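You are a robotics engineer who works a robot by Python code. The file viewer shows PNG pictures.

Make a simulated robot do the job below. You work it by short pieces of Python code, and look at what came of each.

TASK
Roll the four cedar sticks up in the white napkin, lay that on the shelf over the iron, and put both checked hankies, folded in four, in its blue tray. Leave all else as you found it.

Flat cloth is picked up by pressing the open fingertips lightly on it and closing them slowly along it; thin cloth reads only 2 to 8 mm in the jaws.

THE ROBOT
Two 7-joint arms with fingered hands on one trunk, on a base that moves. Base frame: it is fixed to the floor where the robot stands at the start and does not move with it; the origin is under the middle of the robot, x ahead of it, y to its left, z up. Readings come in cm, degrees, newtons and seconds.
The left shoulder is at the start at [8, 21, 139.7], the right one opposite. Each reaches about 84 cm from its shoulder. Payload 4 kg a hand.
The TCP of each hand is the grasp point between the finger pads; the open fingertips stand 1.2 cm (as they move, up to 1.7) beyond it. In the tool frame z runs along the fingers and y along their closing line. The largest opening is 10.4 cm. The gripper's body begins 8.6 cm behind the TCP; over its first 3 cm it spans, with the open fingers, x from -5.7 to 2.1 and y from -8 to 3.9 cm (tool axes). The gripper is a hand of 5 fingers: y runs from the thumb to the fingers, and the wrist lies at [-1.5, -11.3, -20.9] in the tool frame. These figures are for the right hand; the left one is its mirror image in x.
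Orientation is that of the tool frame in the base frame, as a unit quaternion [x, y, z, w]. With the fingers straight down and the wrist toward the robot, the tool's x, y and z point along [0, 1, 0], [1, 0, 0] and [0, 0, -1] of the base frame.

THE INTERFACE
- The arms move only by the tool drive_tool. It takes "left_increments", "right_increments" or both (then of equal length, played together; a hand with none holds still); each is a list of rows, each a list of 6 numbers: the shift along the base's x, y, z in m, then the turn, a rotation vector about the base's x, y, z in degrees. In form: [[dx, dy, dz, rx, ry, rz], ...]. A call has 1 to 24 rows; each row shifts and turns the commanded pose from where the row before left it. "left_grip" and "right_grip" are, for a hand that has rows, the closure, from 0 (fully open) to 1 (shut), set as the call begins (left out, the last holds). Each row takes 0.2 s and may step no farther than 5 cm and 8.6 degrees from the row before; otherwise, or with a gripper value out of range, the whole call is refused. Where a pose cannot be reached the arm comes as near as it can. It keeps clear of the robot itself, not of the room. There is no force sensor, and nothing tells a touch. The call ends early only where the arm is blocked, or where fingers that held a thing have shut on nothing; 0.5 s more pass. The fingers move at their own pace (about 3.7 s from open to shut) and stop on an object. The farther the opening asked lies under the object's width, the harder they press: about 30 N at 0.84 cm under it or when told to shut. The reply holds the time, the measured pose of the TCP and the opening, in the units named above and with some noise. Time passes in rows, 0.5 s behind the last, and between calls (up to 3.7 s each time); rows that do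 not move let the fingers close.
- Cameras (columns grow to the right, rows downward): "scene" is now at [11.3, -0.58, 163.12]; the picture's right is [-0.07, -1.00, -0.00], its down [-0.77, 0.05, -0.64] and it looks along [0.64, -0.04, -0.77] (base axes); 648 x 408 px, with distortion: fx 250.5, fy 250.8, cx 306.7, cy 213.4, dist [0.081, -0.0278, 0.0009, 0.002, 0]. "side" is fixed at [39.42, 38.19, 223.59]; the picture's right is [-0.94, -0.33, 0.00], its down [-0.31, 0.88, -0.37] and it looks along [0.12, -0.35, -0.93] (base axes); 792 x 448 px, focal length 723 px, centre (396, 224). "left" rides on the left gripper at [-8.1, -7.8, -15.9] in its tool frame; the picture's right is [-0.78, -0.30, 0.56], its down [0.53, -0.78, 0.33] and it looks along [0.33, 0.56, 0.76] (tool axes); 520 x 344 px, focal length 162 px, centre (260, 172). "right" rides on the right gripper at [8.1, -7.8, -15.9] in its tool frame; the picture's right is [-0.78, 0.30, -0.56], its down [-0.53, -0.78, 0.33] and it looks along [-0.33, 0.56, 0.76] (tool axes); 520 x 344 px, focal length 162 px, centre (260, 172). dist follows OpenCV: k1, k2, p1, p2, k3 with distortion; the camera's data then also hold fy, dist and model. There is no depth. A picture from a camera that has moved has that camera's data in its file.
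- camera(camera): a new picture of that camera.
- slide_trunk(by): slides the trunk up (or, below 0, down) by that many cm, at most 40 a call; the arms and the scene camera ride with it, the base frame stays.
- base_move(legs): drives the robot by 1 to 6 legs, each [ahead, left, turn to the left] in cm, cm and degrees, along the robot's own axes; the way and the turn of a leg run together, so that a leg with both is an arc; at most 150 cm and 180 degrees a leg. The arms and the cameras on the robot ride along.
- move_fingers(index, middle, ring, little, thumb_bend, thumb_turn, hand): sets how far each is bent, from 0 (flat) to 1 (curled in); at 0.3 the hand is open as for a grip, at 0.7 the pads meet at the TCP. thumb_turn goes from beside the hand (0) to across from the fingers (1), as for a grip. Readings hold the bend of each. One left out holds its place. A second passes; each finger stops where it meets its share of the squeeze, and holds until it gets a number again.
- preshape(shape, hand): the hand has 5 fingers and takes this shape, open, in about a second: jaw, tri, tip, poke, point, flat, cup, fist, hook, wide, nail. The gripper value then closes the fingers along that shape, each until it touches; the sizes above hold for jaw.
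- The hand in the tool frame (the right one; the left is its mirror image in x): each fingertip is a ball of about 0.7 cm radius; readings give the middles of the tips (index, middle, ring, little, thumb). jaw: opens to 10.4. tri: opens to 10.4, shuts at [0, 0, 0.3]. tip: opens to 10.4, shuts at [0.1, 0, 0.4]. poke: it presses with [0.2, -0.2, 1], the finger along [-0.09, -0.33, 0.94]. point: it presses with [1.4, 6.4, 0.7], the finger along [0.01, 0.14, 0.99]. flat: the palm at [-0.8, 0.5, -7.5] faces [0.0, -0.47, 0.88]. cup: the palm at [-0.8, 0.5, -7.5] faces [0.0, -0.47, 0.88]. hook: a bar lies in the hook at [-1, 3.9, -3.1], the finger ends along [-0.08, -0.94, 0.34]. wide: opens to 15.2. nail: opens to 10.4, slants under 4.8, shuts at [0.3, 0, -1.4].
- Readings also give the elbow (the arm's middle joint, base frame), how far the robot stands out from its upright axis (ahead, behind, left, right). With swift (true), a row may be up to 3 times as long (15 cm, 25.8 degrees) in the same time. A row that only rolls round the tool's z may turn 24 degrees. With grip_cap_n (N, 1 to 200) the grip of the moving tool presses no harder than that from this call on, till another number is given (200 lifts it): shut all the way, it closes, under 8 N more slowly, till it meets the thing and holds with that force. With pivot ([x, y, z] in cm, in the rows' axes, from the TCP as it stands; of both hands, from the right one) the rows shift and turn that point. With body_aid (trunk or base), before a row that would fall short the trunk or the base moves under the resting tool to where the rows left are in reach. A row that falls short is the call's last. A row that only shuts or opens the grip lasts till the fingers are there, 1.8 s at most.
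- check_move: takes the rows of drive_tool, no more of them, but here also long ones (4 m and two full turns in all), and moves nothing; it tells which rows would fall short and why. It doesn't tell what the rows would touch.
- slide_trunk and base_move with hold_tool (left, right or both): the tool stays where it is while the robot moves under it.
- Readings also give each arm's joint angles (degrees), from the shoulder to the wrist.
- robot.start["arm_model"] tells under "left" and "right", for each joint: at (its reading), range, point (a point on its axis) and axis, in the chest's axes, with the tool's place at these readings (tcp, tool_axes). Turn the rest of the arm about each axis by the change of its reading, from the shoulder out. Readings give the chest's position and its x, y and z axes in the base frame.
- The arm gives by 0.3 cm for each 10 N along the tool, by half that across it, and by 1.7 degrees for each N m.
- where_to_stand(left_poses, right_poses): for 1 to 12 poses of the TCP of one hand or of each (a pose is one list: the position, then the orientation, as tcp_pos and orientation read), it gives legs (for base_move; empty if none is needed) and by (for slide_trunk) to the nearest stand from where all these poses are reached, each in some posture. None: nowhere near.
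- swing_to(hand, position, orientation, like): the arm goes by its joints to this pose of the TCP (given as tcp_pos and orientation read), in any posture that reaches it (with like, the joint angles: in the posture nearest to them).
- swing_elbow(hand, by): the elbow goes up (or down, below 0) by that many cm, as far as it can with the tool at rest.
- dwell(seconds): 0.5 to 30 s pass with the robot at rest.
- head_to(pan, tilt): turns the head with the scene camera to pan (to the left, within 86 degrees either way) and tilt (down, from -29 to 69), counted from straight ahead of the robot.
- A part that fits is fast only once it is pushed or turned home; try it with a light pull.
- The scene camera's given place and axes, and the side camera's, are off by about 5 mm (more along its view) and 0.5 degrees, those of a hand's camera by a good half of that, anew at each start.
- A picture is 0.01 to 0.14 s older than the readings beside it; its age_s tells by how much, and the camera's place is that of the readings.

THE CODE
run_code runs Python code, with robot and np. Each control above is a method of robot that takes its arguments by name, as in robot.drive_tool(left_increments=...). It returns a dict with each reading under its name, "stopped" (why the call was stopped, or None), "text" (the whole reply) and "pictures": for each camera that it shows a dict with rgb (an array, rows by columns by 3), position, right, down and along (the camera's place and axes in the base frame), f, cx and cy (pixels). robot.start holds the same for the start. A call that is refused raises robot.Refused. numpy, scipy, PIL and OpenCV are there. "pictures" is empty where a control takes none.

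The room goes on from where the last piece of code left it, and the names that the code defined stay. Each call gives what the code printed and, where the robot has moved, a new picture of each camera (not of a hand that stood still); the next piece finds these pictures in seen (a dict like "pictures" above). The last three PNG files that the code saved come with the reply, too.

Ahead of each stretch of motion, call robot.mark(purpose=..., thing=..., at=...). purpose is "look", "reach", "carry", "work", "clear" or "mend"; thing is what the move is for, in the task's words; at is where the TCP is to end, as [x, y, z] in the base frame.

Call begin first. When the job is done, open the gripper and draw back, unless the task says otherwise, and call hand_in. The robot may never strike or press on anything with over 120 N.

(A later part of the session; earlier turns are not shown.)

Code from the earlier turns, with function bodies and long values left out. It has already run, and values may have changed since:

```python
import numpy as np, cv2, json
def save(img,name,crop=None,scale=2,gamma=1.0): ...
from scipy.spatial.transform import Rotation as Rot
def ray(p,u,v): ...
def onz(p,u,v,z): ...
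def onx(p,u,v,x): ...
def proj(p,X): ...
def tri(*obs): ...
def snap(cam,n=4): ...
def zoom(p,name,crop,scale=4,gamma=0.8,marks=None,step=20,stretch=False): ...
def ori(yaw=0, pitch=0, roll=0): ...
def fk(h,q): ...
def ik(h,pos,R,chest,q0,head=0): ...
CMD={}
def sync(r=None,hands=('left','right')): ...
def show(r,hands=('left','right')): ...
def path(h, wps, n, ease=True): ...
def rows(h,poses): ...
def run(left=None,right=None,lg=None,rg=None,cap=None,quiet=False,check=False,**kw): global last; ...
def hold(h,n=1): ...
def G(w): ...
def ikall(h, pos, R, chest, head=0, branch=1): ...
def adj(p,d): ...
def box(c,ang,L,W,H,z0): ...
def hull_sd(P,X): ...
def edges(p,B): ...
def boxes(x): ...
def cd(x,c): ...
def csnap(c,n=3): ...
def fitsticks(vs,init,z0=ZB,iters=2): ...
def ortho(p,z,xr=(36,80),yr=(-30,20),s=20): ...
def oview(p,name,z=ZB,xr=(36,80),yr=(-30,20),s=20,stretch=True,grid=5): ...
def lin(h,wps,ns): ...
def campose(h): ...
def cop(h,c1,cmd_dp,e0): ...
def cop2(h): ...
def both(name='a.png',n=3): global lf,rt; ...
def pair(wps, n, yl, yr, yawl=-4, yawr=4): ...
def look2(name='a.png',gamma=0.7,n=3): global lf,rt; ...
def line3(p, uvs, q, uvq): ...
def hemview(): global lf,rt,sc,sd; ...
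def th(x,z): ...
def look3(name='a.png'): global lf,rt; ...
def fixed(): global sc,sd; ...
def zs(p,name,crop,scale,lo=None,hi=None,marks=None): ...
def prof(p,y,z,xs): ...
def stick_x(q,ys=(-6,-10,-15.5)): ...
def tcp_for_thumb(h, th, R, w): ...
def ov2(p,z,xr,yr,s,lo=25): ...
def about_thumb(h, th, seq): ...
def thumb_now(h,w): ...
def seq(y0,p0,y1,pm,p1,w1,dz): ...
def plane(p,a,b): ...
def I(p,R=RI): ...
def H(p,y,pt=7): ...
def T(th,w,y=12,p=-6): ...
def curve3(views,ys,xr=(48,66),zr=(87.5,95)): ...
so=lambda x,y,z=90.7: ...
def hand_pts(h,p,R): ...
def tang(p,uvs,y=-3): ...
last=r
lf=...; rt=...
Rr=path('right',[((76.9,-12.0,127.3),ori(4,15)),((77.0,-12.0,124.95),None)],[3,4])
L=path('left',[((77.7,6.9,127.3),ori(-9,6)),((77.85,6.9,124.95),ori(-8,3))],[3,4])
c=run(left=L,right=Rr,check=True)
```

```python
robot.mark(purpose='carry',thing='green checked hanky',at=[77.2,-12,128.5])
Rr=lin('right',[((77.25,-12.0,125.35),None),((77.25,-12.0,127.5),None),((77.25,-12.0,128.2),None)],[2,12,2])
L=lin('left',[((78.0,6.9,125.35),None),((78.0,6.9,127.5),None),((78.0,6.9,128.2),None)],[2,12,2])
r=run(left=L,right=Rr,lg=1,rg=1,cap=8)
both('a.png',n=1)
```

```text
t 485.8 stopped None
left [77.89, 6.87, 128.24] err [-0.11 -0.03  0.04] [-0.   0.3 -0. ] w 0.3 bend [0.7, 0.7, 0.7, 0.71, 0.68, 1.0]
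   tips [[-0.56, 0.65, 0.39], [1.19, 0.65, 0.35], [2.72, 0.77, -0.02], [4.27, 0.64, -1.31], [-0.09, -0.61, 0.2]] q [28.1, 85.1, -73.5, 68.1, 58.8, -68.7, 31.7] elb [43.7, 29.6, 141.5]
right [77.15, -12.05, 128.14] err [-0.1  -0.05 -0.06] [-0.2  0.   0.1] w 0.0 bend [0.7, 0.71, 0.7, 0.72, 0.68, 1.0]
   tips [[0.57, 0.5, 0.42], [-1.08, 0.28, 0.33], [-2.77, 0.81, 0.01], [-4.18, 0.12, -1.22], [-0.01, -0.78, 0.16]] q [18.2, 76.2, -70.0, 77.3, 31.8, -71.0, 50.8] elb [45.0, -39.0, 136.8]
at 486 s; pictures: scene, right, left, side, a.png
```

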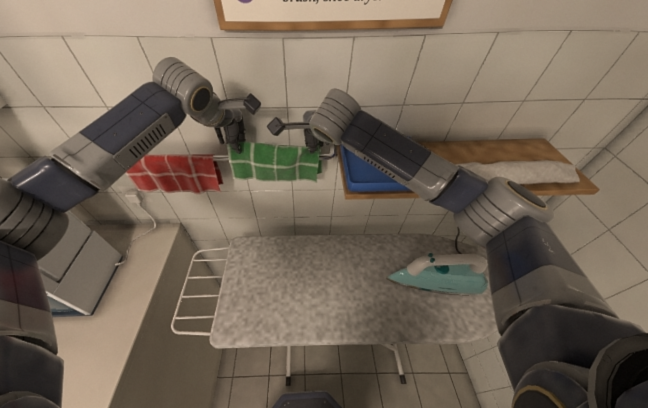

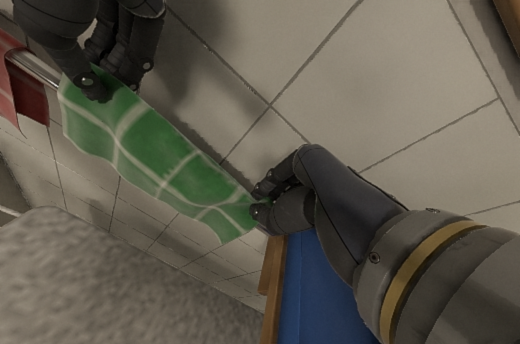

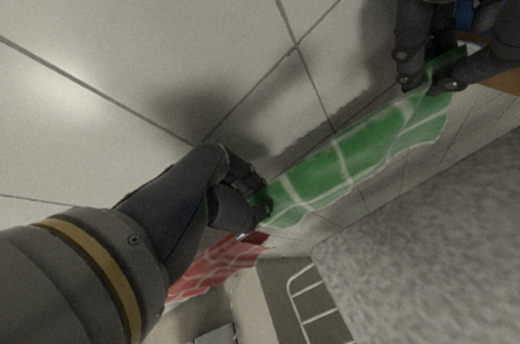

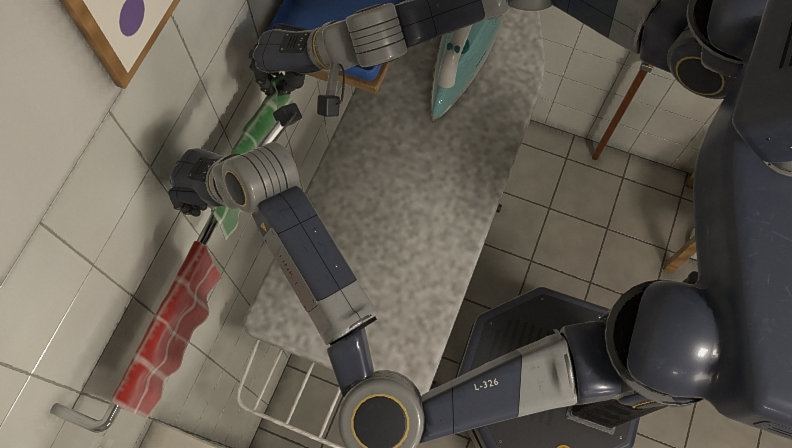

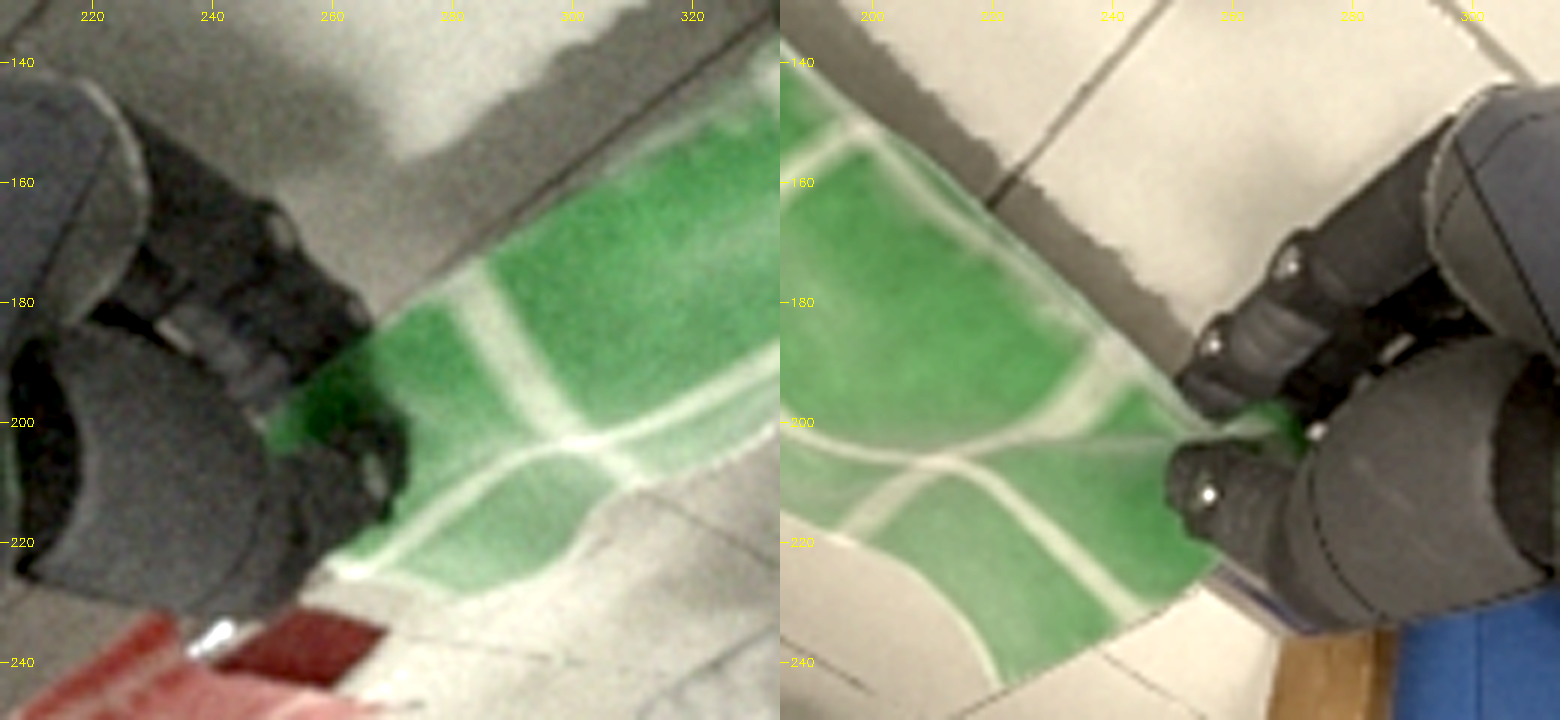

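```python
robot.mark(purpose='carry',thing='green checked hanky',at=[53,-10.5,90])
Rr=path('right',[((77.0,-12,133),None),((75.6,-11.7,139.5),ori(5,18)),((70,-11,140.5),ori(7,19)),((65,-10.5,134),ori(8,19)),((64.5,-10.5,116),ori(8,17))],[4,4,4,4,7])
L=path('left',[((77.6,6.9,133),ori(-8,6)),((76.2,7.2,139.5),ori(-9,11)),((70.3,7.9,140.5),ori(-9,13)),((65,8.4,134),ori(-8,14)),((64.5,8.4,116),ori(-8,14))],[4,4,4,4,7])
c=run(left=L,right=Rr,check=True)
if 'every row' in c['text']:
    r=run(left=L,right=Rr,lg=1,rg=1,cap=20)
    if not r['stopped']:
        z0=r['chest position'][2]
        r=robot.slide_trunk(by=-10); last=r
        for h in CMD: CMD[h][0]=CMD[h][0]+np.array([0,0,r['chest position'][2]-z0])
        show(r); print(r['chest position'])
    look3('a.png'); sc=csnap('scene',2); zoom(sc,'c.png',(190,130,370,300),6,gamma=0.7)
```

```text
left rows 23 max step 3.09 1.27
right rows 23 max step 3.09 0.79
every row is in reach
left fingertips at the last pose, as now bent (base frame): [[65.1, 7.7, 115.8], [65.2, 9.4, 115.8], [65.5, 11.0, 116.2], [65.2, 12.5, 117.4], [63.7, 8.4, 115.7]]
right fingertips at the last pose, as now bent (base frame): [[64.9, -9.8, 115.7], [64.9, -11.5, 115.8], [65.5, -13.0, 116.2], [64.7, -14.7, 117.2], [63.7, -10.6, 115.5]]
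t 491.3 stopped None
left [64.35, 8.35, 116.0] err [-0.15 -0.05  0.  ] [ 0.1 -0.1 -0.3] w 0.0 bend [0.67, 0.71, 0.73, 0.71, 0.7, 1.0]
   tips [[-0.37, 0.89, 0.5], [1.15, 0.34, 0.26], [2.68, -0.27, -0.06], [4.27, 0.64, -1.31], [-0.25, -0.38, 0.1]] q [55.4, 63.4, -96.4, 107.9, 22.2, -58.7, 56.2] elb [31.9, 37.2, 131.5]
right [64.35, -10.52, 115.97] err [-0.15 -0.02 -0.03] [ 0.1 -0.1  0.1] w 0.0 bend [0.68, 0.71, 0.71, 0.72, 0.7, 1.0]
   tips [[0.86, 0.32, 0.42], [-1.21, 0.15, 0.36], [-2.77, 0.42, -0.12], [-4.18, 0.12, -1.22], [-0.13, -0.6, 0.15]] q [31.2, 58.5, -91.8, 102.5, 9.4, -70.9, 68.7] elb [38.9, -43.1, 129.1]
t 493.2 stopped None
left [64.32, 8.31, 106.11] err [-0.18 -0.09  0.21] [ 0.  -0.  -0.3] w 0.0 bend [0.67, 0.71, 0.73, 0.71, 0.7, 1.0]
   tips [[-0.37, 0.89, 0.5], [1.15, 0.34, 0.26], [2.68, -0.27, -0.06], [4.27, 0.64, -1.31], [-0.25, -0.38, 0.1]] q [55.3, 63.7, -96.1, 108.0, 22.6, -59.0, 56.2] elb [32.0, 37.2, 121.5]
right [64.35, -10.52, 106.09] err [-0.15 -0.02  0.19] [ 0.  -0.   0.1] w 0.0 bend [0.68, 0.71, 0.71, 0.72, 0.7, 1.0]
   tips [[0.86, 0.32, 0.42], [-1.21, 0.15, 0.36], [-2.77, 0.42, -0.12], [-4.18, 0.12, -1.22], [-0.13, -0.6, 0.15]] q [31.1, 58.7, -91.5, 102.6, 9.7, -71.1, 68.6] elb [39.0, -43.1, 119.1]
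[10.5, -6.99, 134.59]
at 496 s; pictures: scene, right, left, side, a.png, c.png
```

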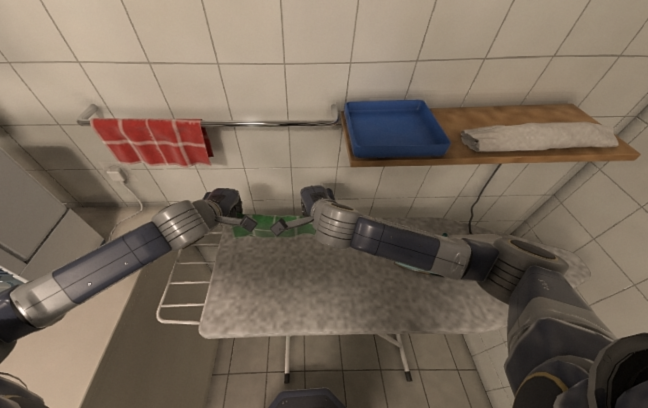

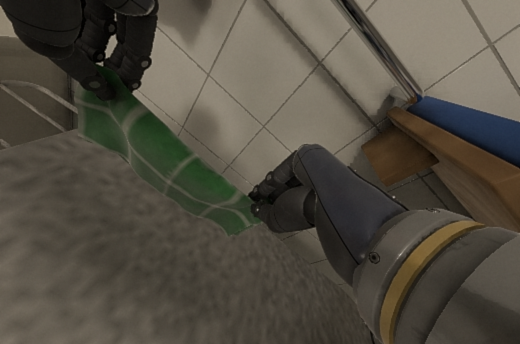

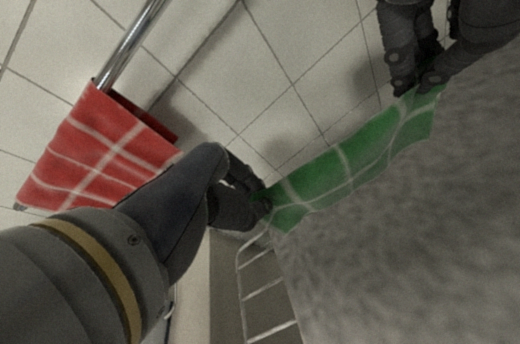

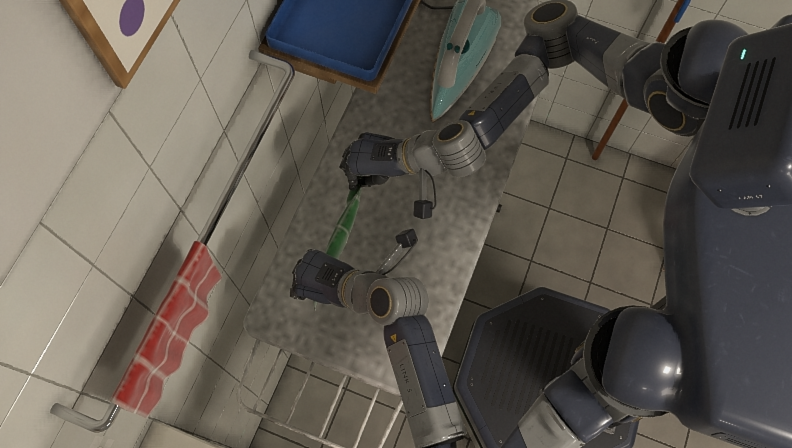

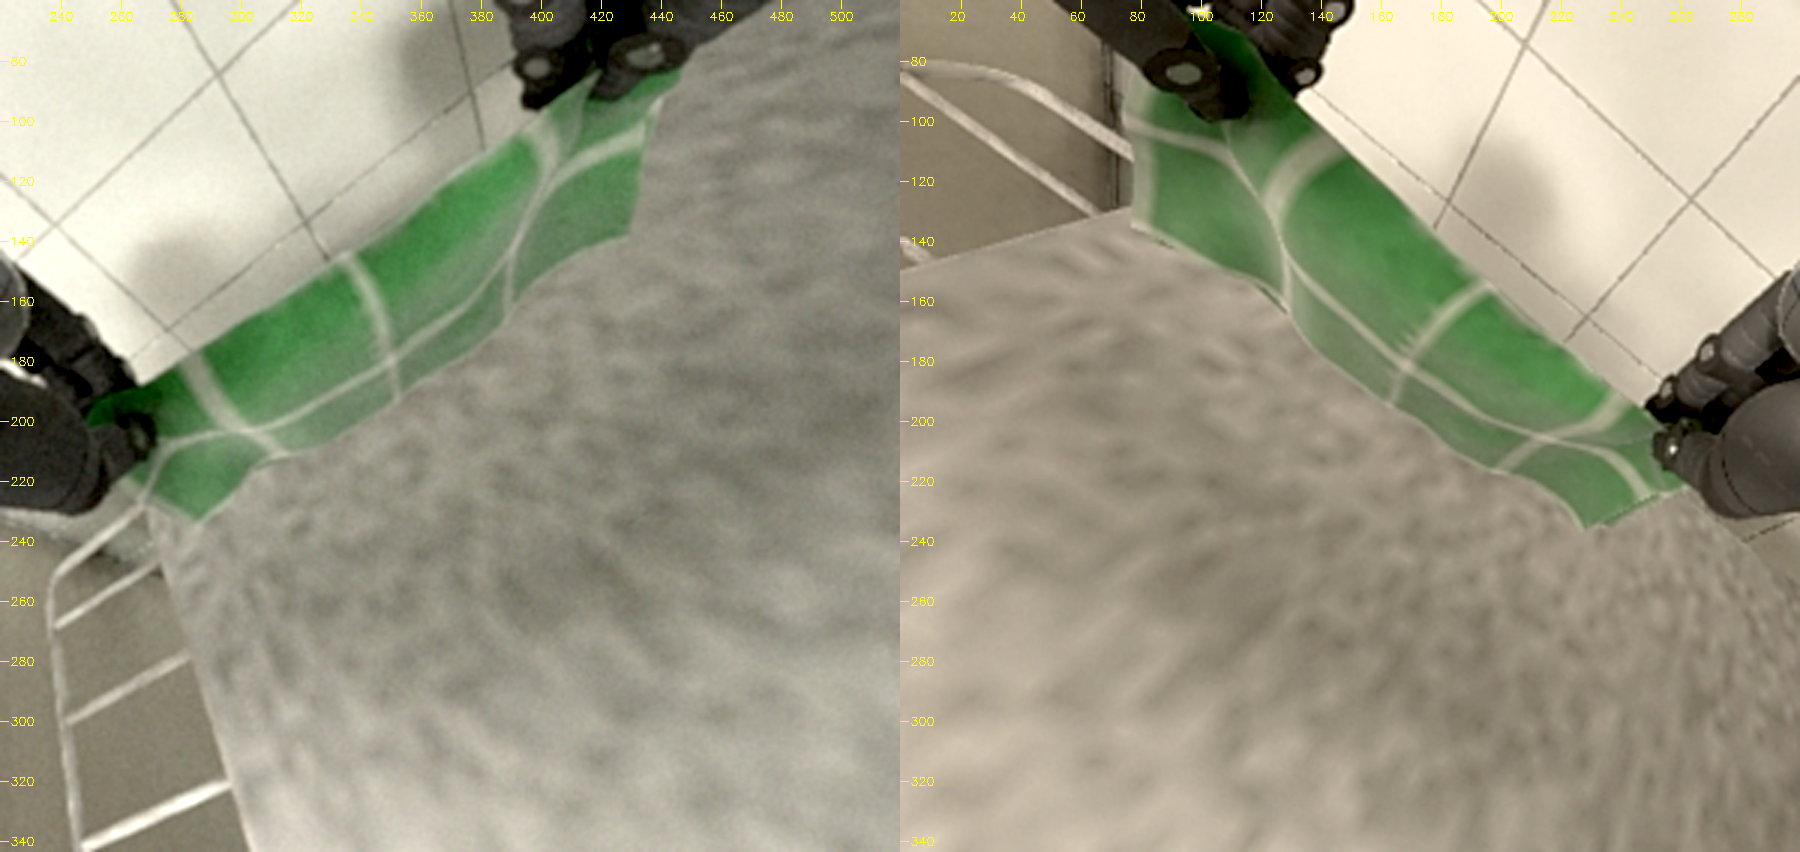

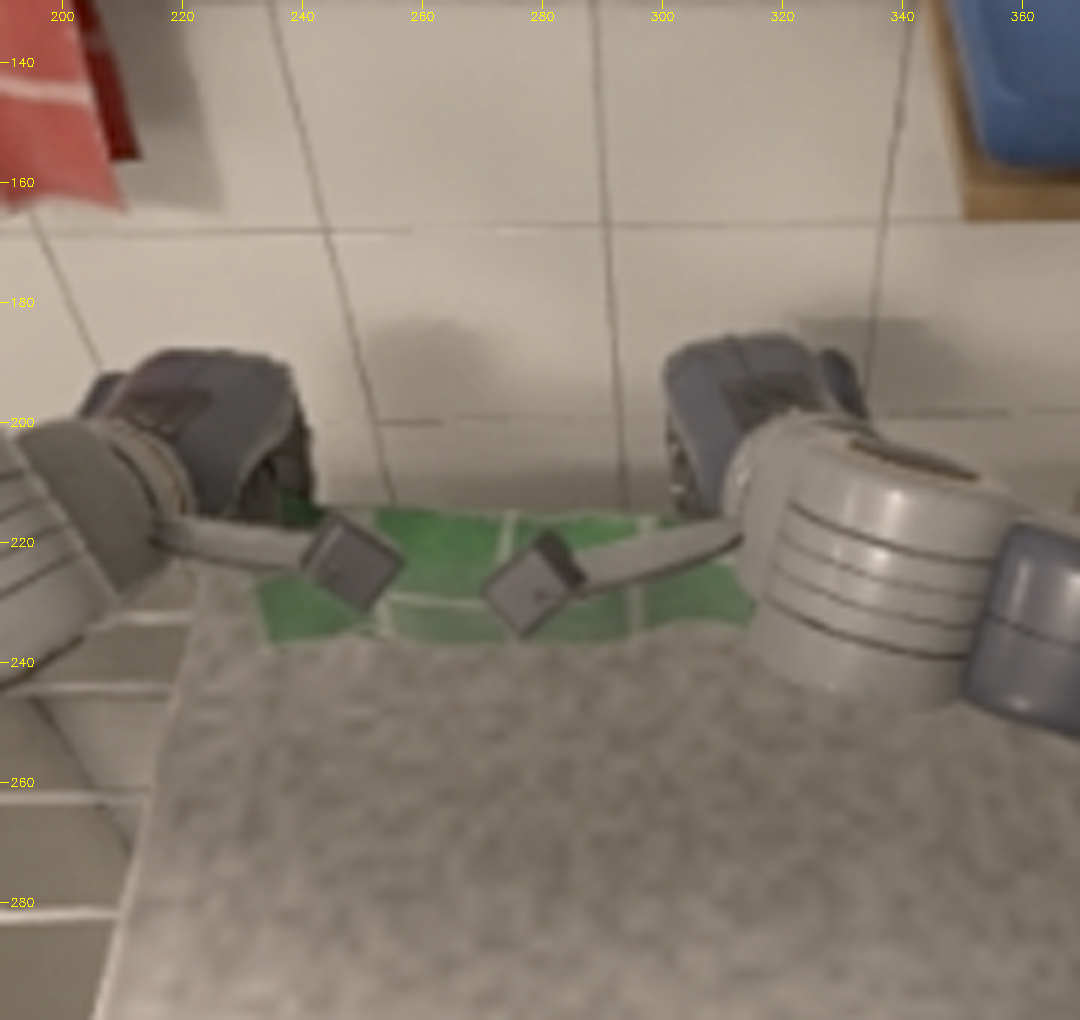

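```python
for h in CMD: CMD[h][0]=CMD[h][0]+np.array([0,0,0.19])
Rr=path('right',[((65.3,-10.6,101.6),None),((62.5,-10.6,98.8),ori(8,19)),((57,-10.6,94.2),ori(8,20)),((53.2,-10.6,91.2),ori(8,18)),((52,-10.6,89.9),ori(8,16))],[3,3,5,4,3])
L=path('left',[((65.3,8.5,101.3),None),((62.5,8.5,98.6),ori(-8,17)),((57,8.5,94.6),ori(-8,20)),((53.6,8.2,93.0),ori(-8,22)),((52.7,7.8,93.2),ori(-8,24))],[3,3,5,4,3])
c=run(left=L,right=Rr,check=True)
if 'every row' in c['text']:
    r=run(left=L,right=Rr)
    look2('a.png',n=2); sd=csnap('side',2); oview(sd,'b.png',88.3,(42,72),(-20,18),28,True)
```

```text
left rows 18 max step 1.93 1.0
right rows 18 max step 1.79 0.67
every row is in reach
left fingertips at the last pose, as now bent (base frame): [[53.5, 7.2, 93.0], [53.1, 8.8, 93.0], [52.6, 10.5, 93.1], [53.2, 11.9, 94.6], [52.2, 7.6, 92.9]]
right fingertips at the last pose, as now bent (base frame): [[52.2, -9.7, 89.5], [52.4, -11.7, 89.5], [52.7, -13.2, 90.0], [52.3, -14.8, 91.0], [51.4, -10.7, 89.4]]
t 500.5 stopped None
left [52.53, 7.78, 93.16] err [-0.17 -0.02 -0.04] [ 0.3  0.2 -0.1] w 0.0 bend [0.67, 0.72, 0.73, 0.71, 0.7, 1.0]
   tips [[-0.37, 0.89, 0.5], [1.04, 0.16, 0.3], [2.68, -0.27, -0.06], [4.27, 0.64, -1.31], [-0.26, -0.3, 0.1]] q [88.3, 44.8, -141.9, 109.8, -38.0, -44.7, 83.6] elb [17.7, 36.2, 114.5]
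right [51.87, -10.61, 89.81] err [-0.13 -0.01 -0.09] [-0.  -0.3  0.4] w 0.0 bend [0.68, 0.71, 0.71, 0.72, 0.7, 1.0]
   tips [[0.86, 0.32, 0.42], [-1.21, 0.15, 0.36], [-2.77, 0.42, -0.12], [-4.18, 0.12, -1.22], [-0.14, -0.48, 0.2]] q [48.1, 38.3, -126.6, 100.0, -24.8, -65.5, 88.5] elb [29.9, -43.7, 111.9]
at 501 s; pictures: scene, right, left, side, a.png, b.png
```

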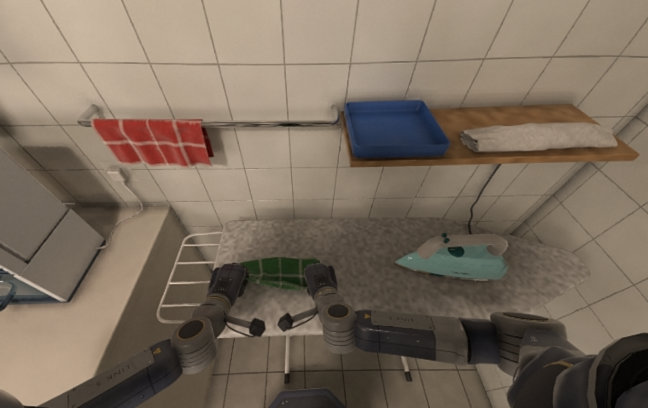

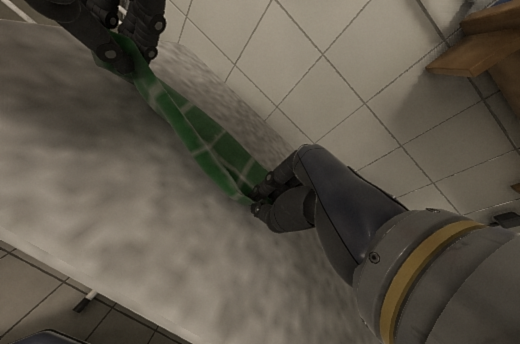

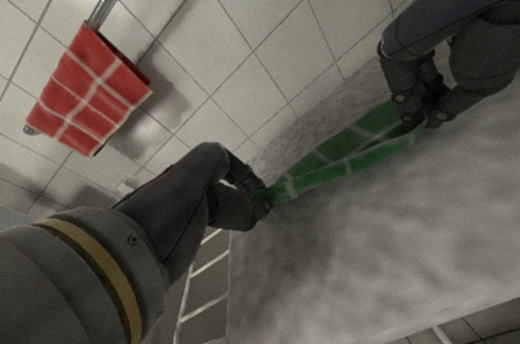

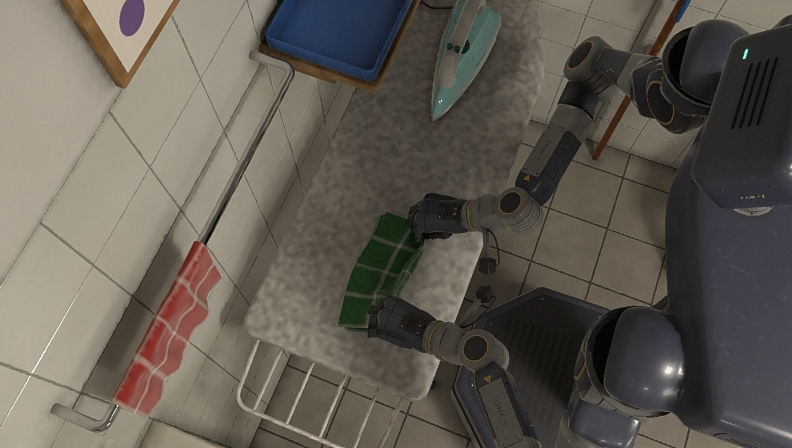

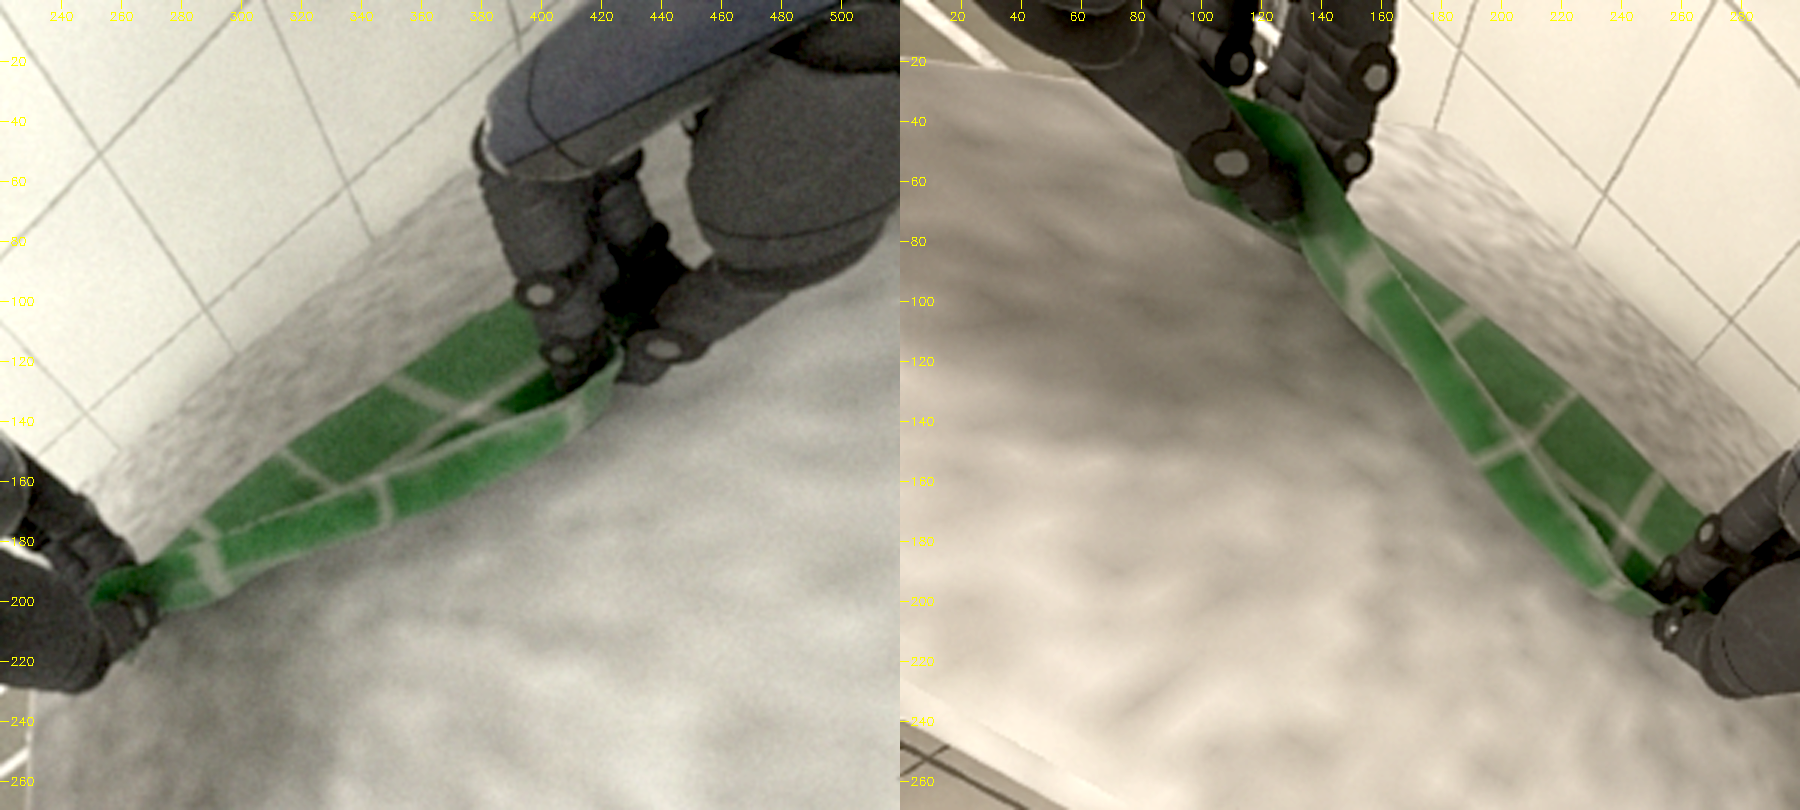

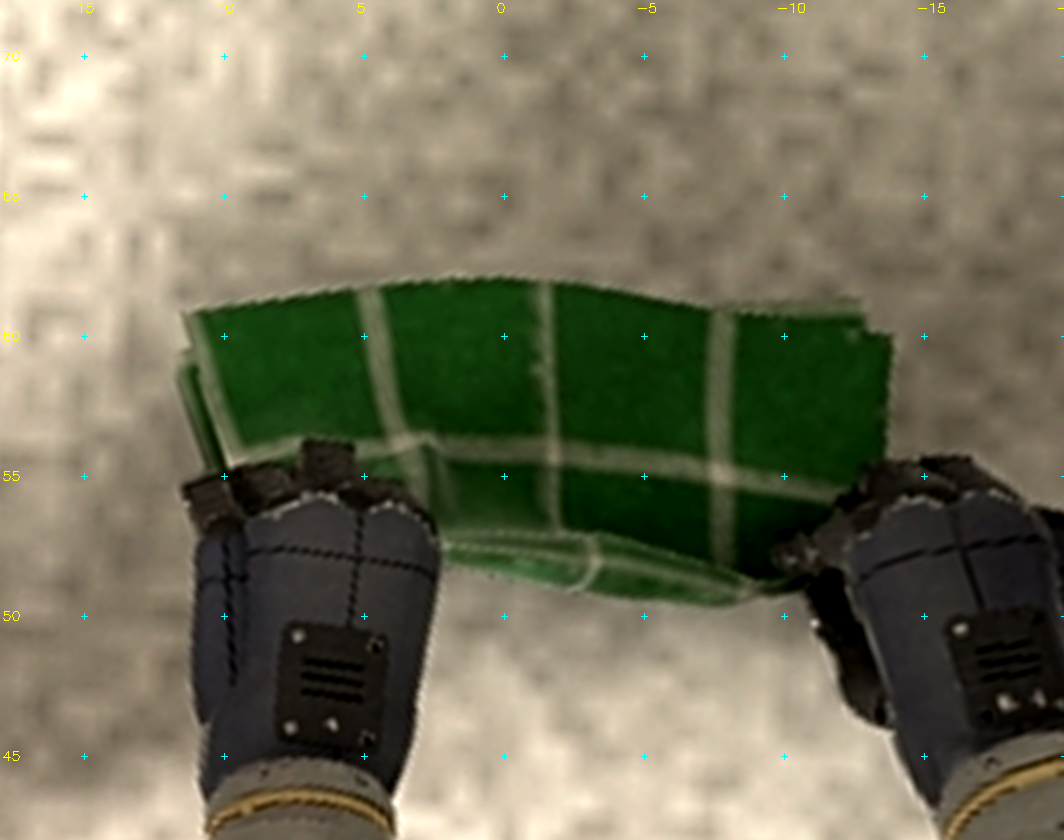

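```python
robot.mark(purpose='clear',thing='green checked hanky',at=[48.5,-10.5,92])
Rr=lin('right',[((51.3,-10.6,89.85),ori(8,10)),((50.0,-10.6,89.8),ori(8,3)),((48.2,-10.6,89.8),ori(8,0))],[3,3,3])
r=run(right=Rr,rg=G(2.4),quiet=True)
robot.mark(purpose='reach',thing='left end of the green checked hanky',at=[58.5,7,89.6])
Rr=path('right',[((48.3,-10.4,93),ori(14,0)),((53,-8,97.5),ori(45,0)),((59,-1,97.5),ori(85,0))],[3,5,7])
c=run(right=Rr,check=True)
if 'every row' in c['text']:
    r=run(right=Rr,rg=G(4.6))
    lf=csnap('left',2); rt=csnap('right',2); sd=csnap('side',2); sc=csnap('scene',2)
    zoom(rt,'a.png',(60,60,360,344),4,gamma=0.6,step=10); oview(sd,'b.png',88.3,(42,72),(-20,18),28,True); zoom(lf,'c.png',(220,60,520,280),4,gamma=0.6,step=10)
```

```text
right rows 15 max step 1.68 6.2
every row is in reach
right fingertips at the last pose, as now bent (base frame): [[58.5, 1.0, 97.0], [60.2, 0.8, 97.0], [61.8, 0.8, 97.3], [63.4, 0.9, 98.7], [58.7, -3.1, 97.1]]
t 506.2 stopped None
right [58.9, -0.92, 97.4] err [-0.1   0.08 -0.1 ] [-0.2  0.2  0.1] w 4.51 bend [0.52, 0.52, 0.52, 0.53, 0.52, 1.0]
   tips [[0.58, 3.03, 0.42], [-1.05, 2.99, 0.35], [-2.74, 3.09, 0.08], [-4.21, 3.24, -1.15], [-0.03, -3.0, 0.31]] q [16.2, 71.2, -98.5, 70.1, 98.3, -45.1, -40.3] elb [44.9, -38.0, 125.2]
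at 506 s; pictures: scene, right, side, a.png, b.png, c.png
```

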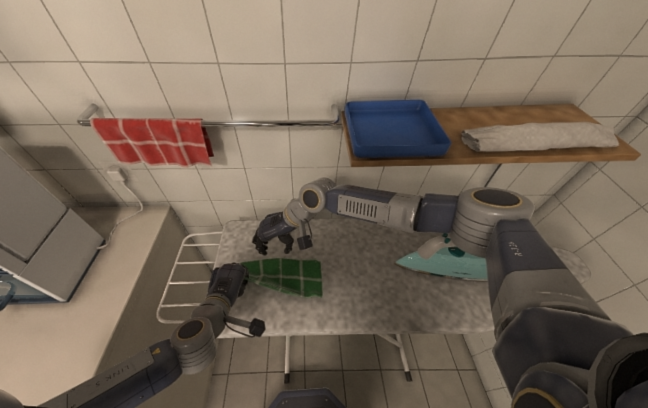

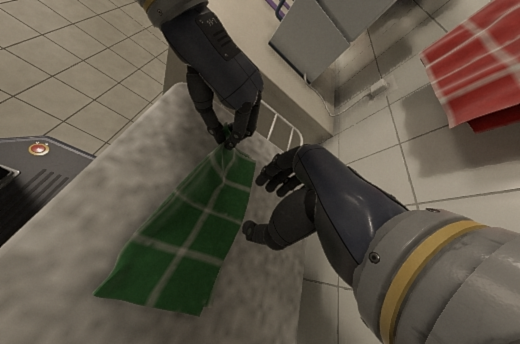

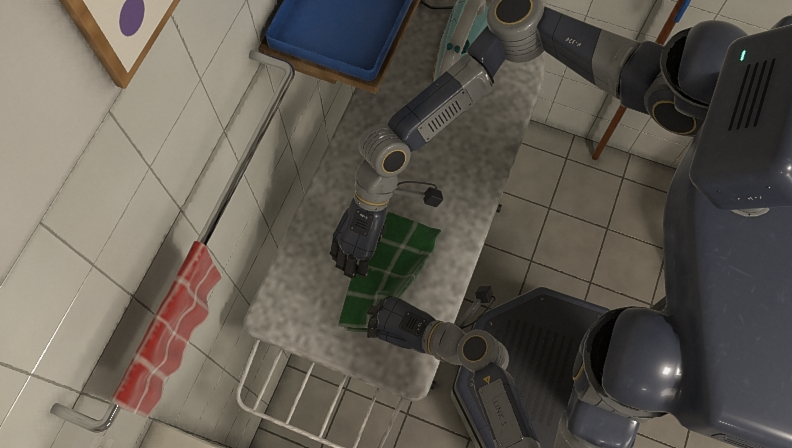

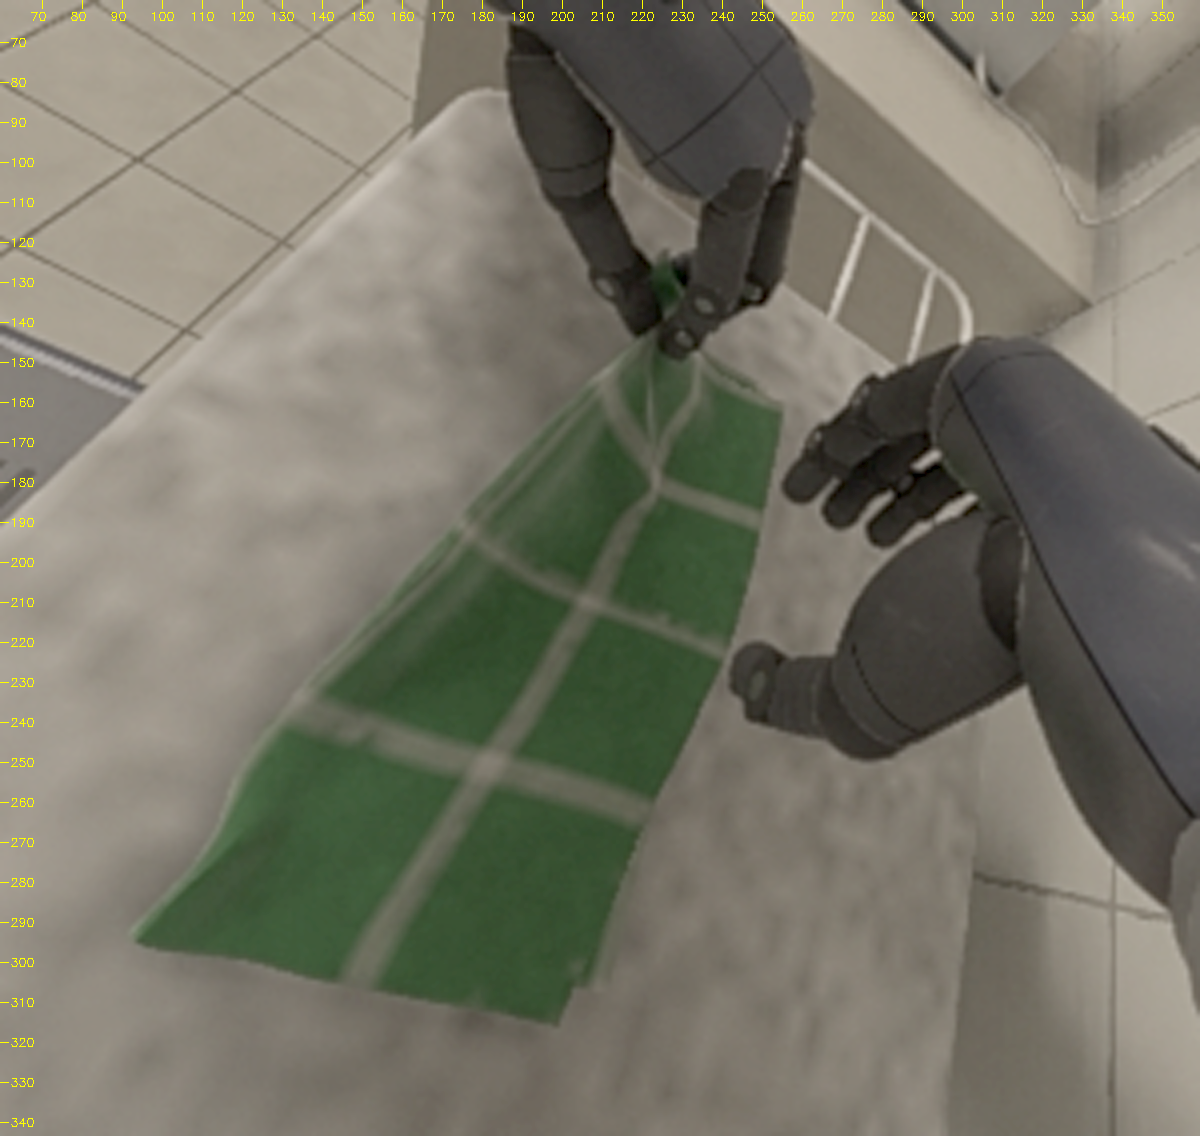

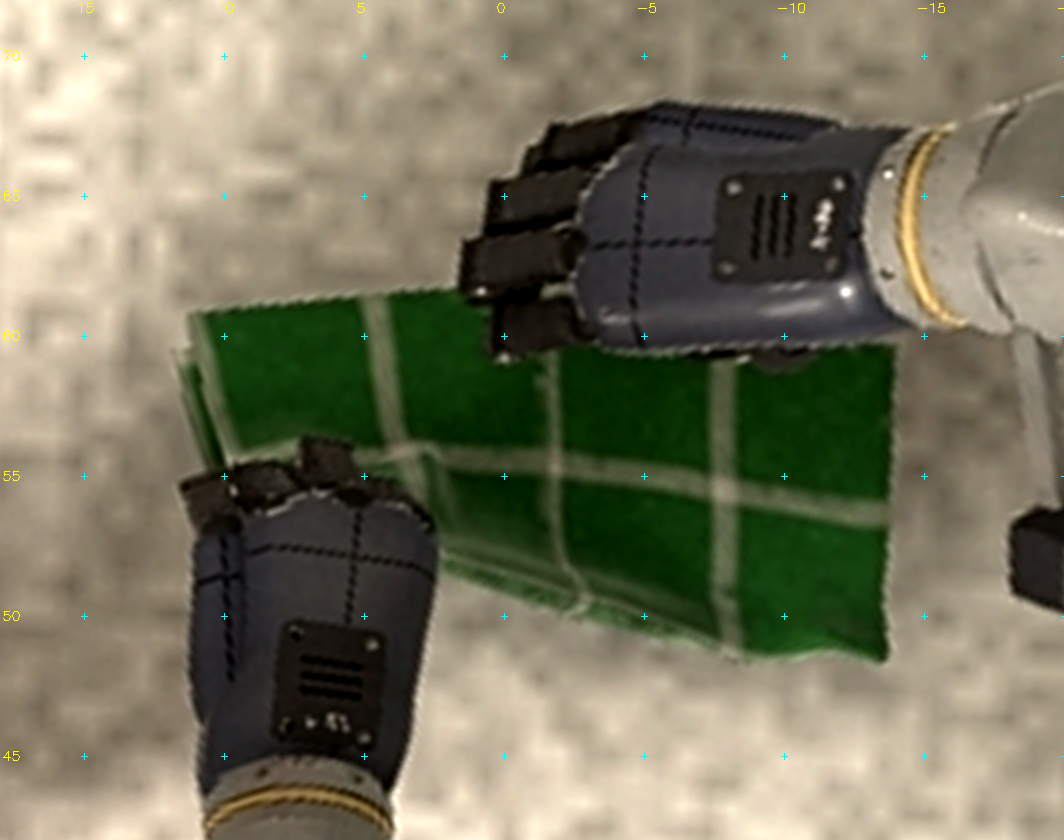

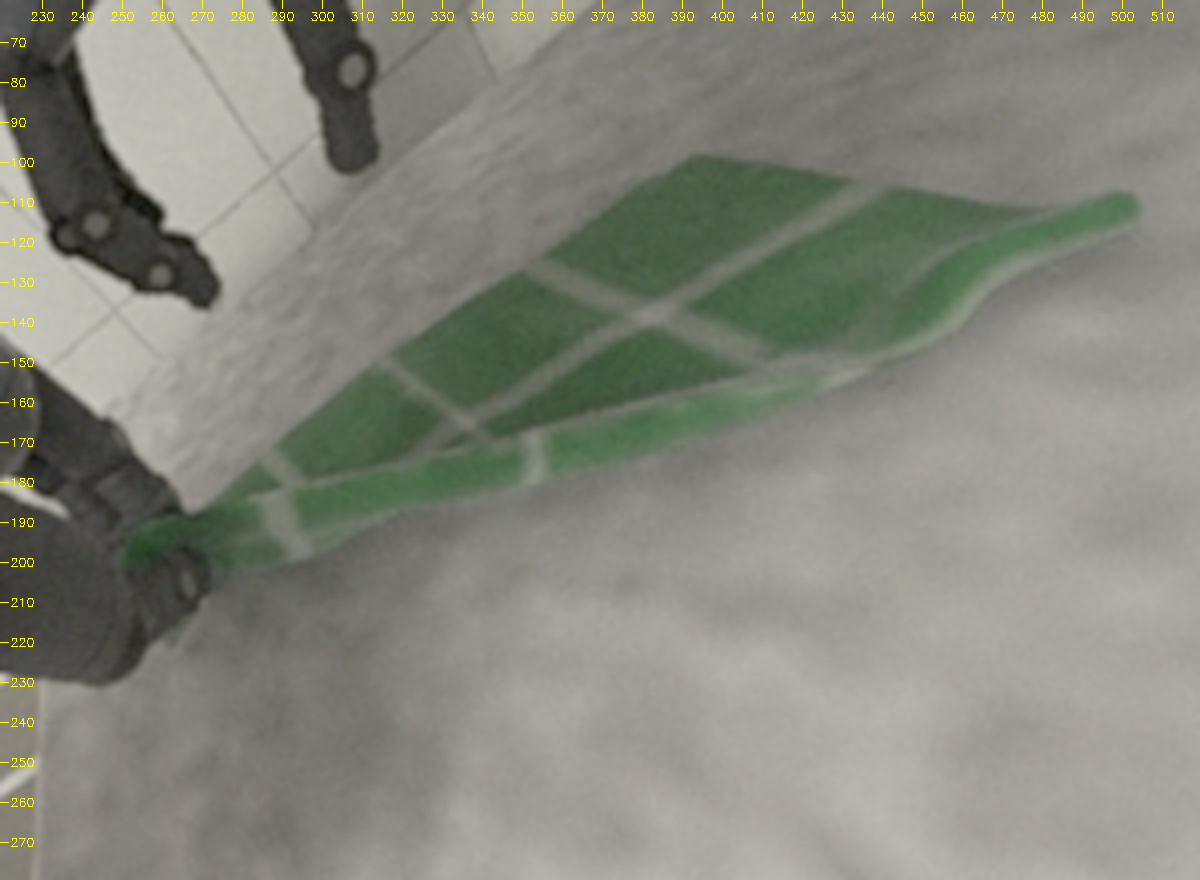

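```python
def tilt(R,a): return Rot.from_euler('y',-a,degrees=True)*R   # a>0: fingers point forward (+x)
L=path('left',[((50.3,7.4,93.4),ori(-10,27))],7)
Rr=path('right',[((58,5,96.5),tilt(ori(87,0),-4)),((57.2,8.3,94.5),tilt(ori(88,0),-8))],[4,3])
c=run(left=L,right=Rr,check=True)
if 'every row' in c['text']:
    r=run(left=L,right=Rr)
    lf=csnap('left',2); rt=csnap('right',2); sd=csnap('side',2); sc=csnap('scene',2)
    zoom(rt,'a.png',(120,80,340,300),5,gamma=0.6,step=10); oview(sd,'b.png',88.3,(42,72),(-20,18),28,True); zoom(lf,'c.png',(200,90,380,260),6,gamma=0.6,step=10)
```

```text
left rows 7 max step 0.42 0.62
right rows 7 max step 1.69 1.37
left hand would fall short: row 6 (row 6: joint 3 at its end (1 is at the shoulder); short by 0.4 cm and 0.0 degrees; another posture of the arm reaches the last pose; with body_aid the robot looks for a place from which the rows are in reach)
left fingertips at the last pose, as now bent (base frame): [[51.1, 6.8, 93.3], [50.7, 8.3, 93.1], [50.3, 10.1, 93.3], [50.8, 11.5, 94.7], [49.9, 7.1, 93.1]]
right fingertips at the last pose, as now bent (base frame): [[56.6, 11.3, 94.0], [58.2, 11.3, 93.8], [59.9, 11.3, 93.9], [61.6, 11.4, 94.9], [57.0, 5.3, 94.1]]
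at 506 s; pictures: scene, side
```

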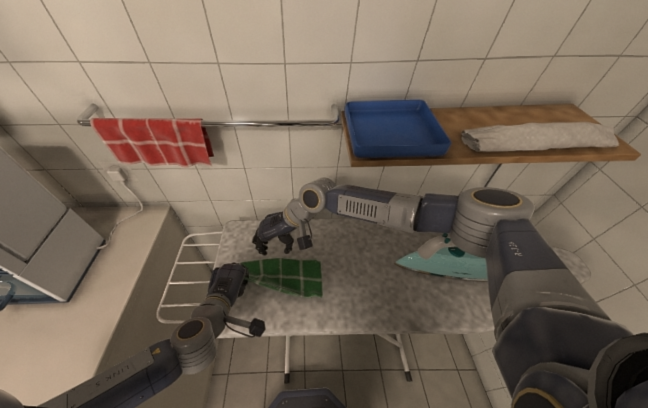

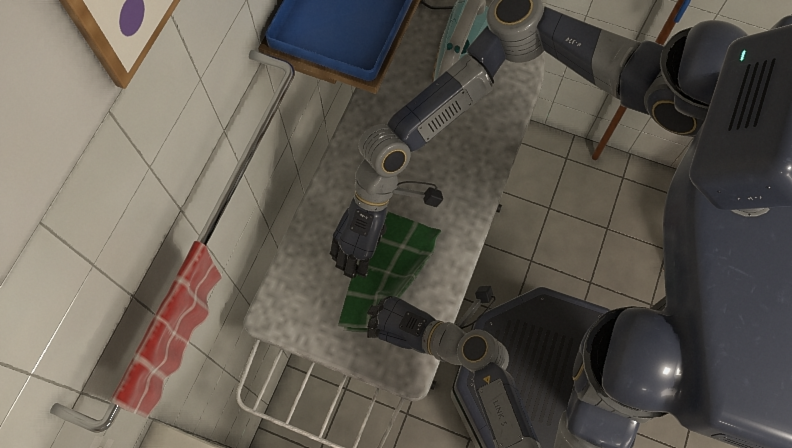

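```python
for pit in (24,22,20):
    L=path('left',[((50.3,7.4,93.4),ori(-10,pit))],7)
    c=run(left=L,right=Rr,check=True)
    if 'every row' in c['text']:
        r=run(left=L,right=Rr)
        lf=csnap('left',2); rt=csnap('right',2); sd=csnap('side',2); sc=csnap('scene',2)
        zoom(rt,'a.png',(120,80,340,300),5,gamma=0.6,step=10); oview(sd,'b.png',88.3,(42,72),(-20,18),28,True); zoom(lf,'c.png',(200,90,380,260),6,gamma=0.6,step=10)
        break
```

```text
left rows 7 max step 0.42 0.34
right rows 7 max step 1.69 1.37
every row is in reach
left fingertips at the last pose, as now bent (base frame): [[51.1, 6.8, 93.2], [50.6, 8.3, 93.1], [50.3, 10.1, 93.3], [50.9, 11.5, 94.8], [49.9, 7.1, 93.1]]
right fingertips at the last pose, as now bent (base frame): [[56.6, 11.3, 94.0], [58.2, 11.3, 93.8], [59.9, 11.3, 93.9], [61.6, 11.4, 94.9], [57.0, 5.3, 94.1]]
t 508.1 stopped None
left [50.26, 7.4, 93.42] err [-0.04  0.    0.02] [ 0.1 -0.2 -0.3] w 0.0 bend [0.67, 0.72, 0.73, 0.71, 0.71, 1.0]
   tips [[-0.74, 0.86, 0.49], [1.04, 0.21, 0.27], [2.68, -0.27, -0.06], [4.27, 0.64, -1.31], [-0.42, -0.3, 0.07]] q [80.0, 52.8, -147.1, 112.6, -42.6, -51.3, 96.9] elb [21.5, 38.6, 117.8]
right [57.03, 8.32, 94.37] err [-0.17  0.02 -0.13] [ 0.3 -0.1  0. ] w 4.51 bend [0.52, 0.52, 0.52, 0.53, 0.52, 1.0]
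   tips [[0.58, 3.03, 0.42], [-1.05, 2.99, 0.35], [-2.74, 3.09, 0.08], [-4.21, 3.24, -1.15], [-0.03, -3.0, 0.31]] q [-4.2, 66.7, -91.4, 48.3, 106.5, -49.5, -47.1] elb [45.7, -28.1, 122.8]
at 509 s; pictures: scene, right, left, side, a.png, b.png, c.png
```

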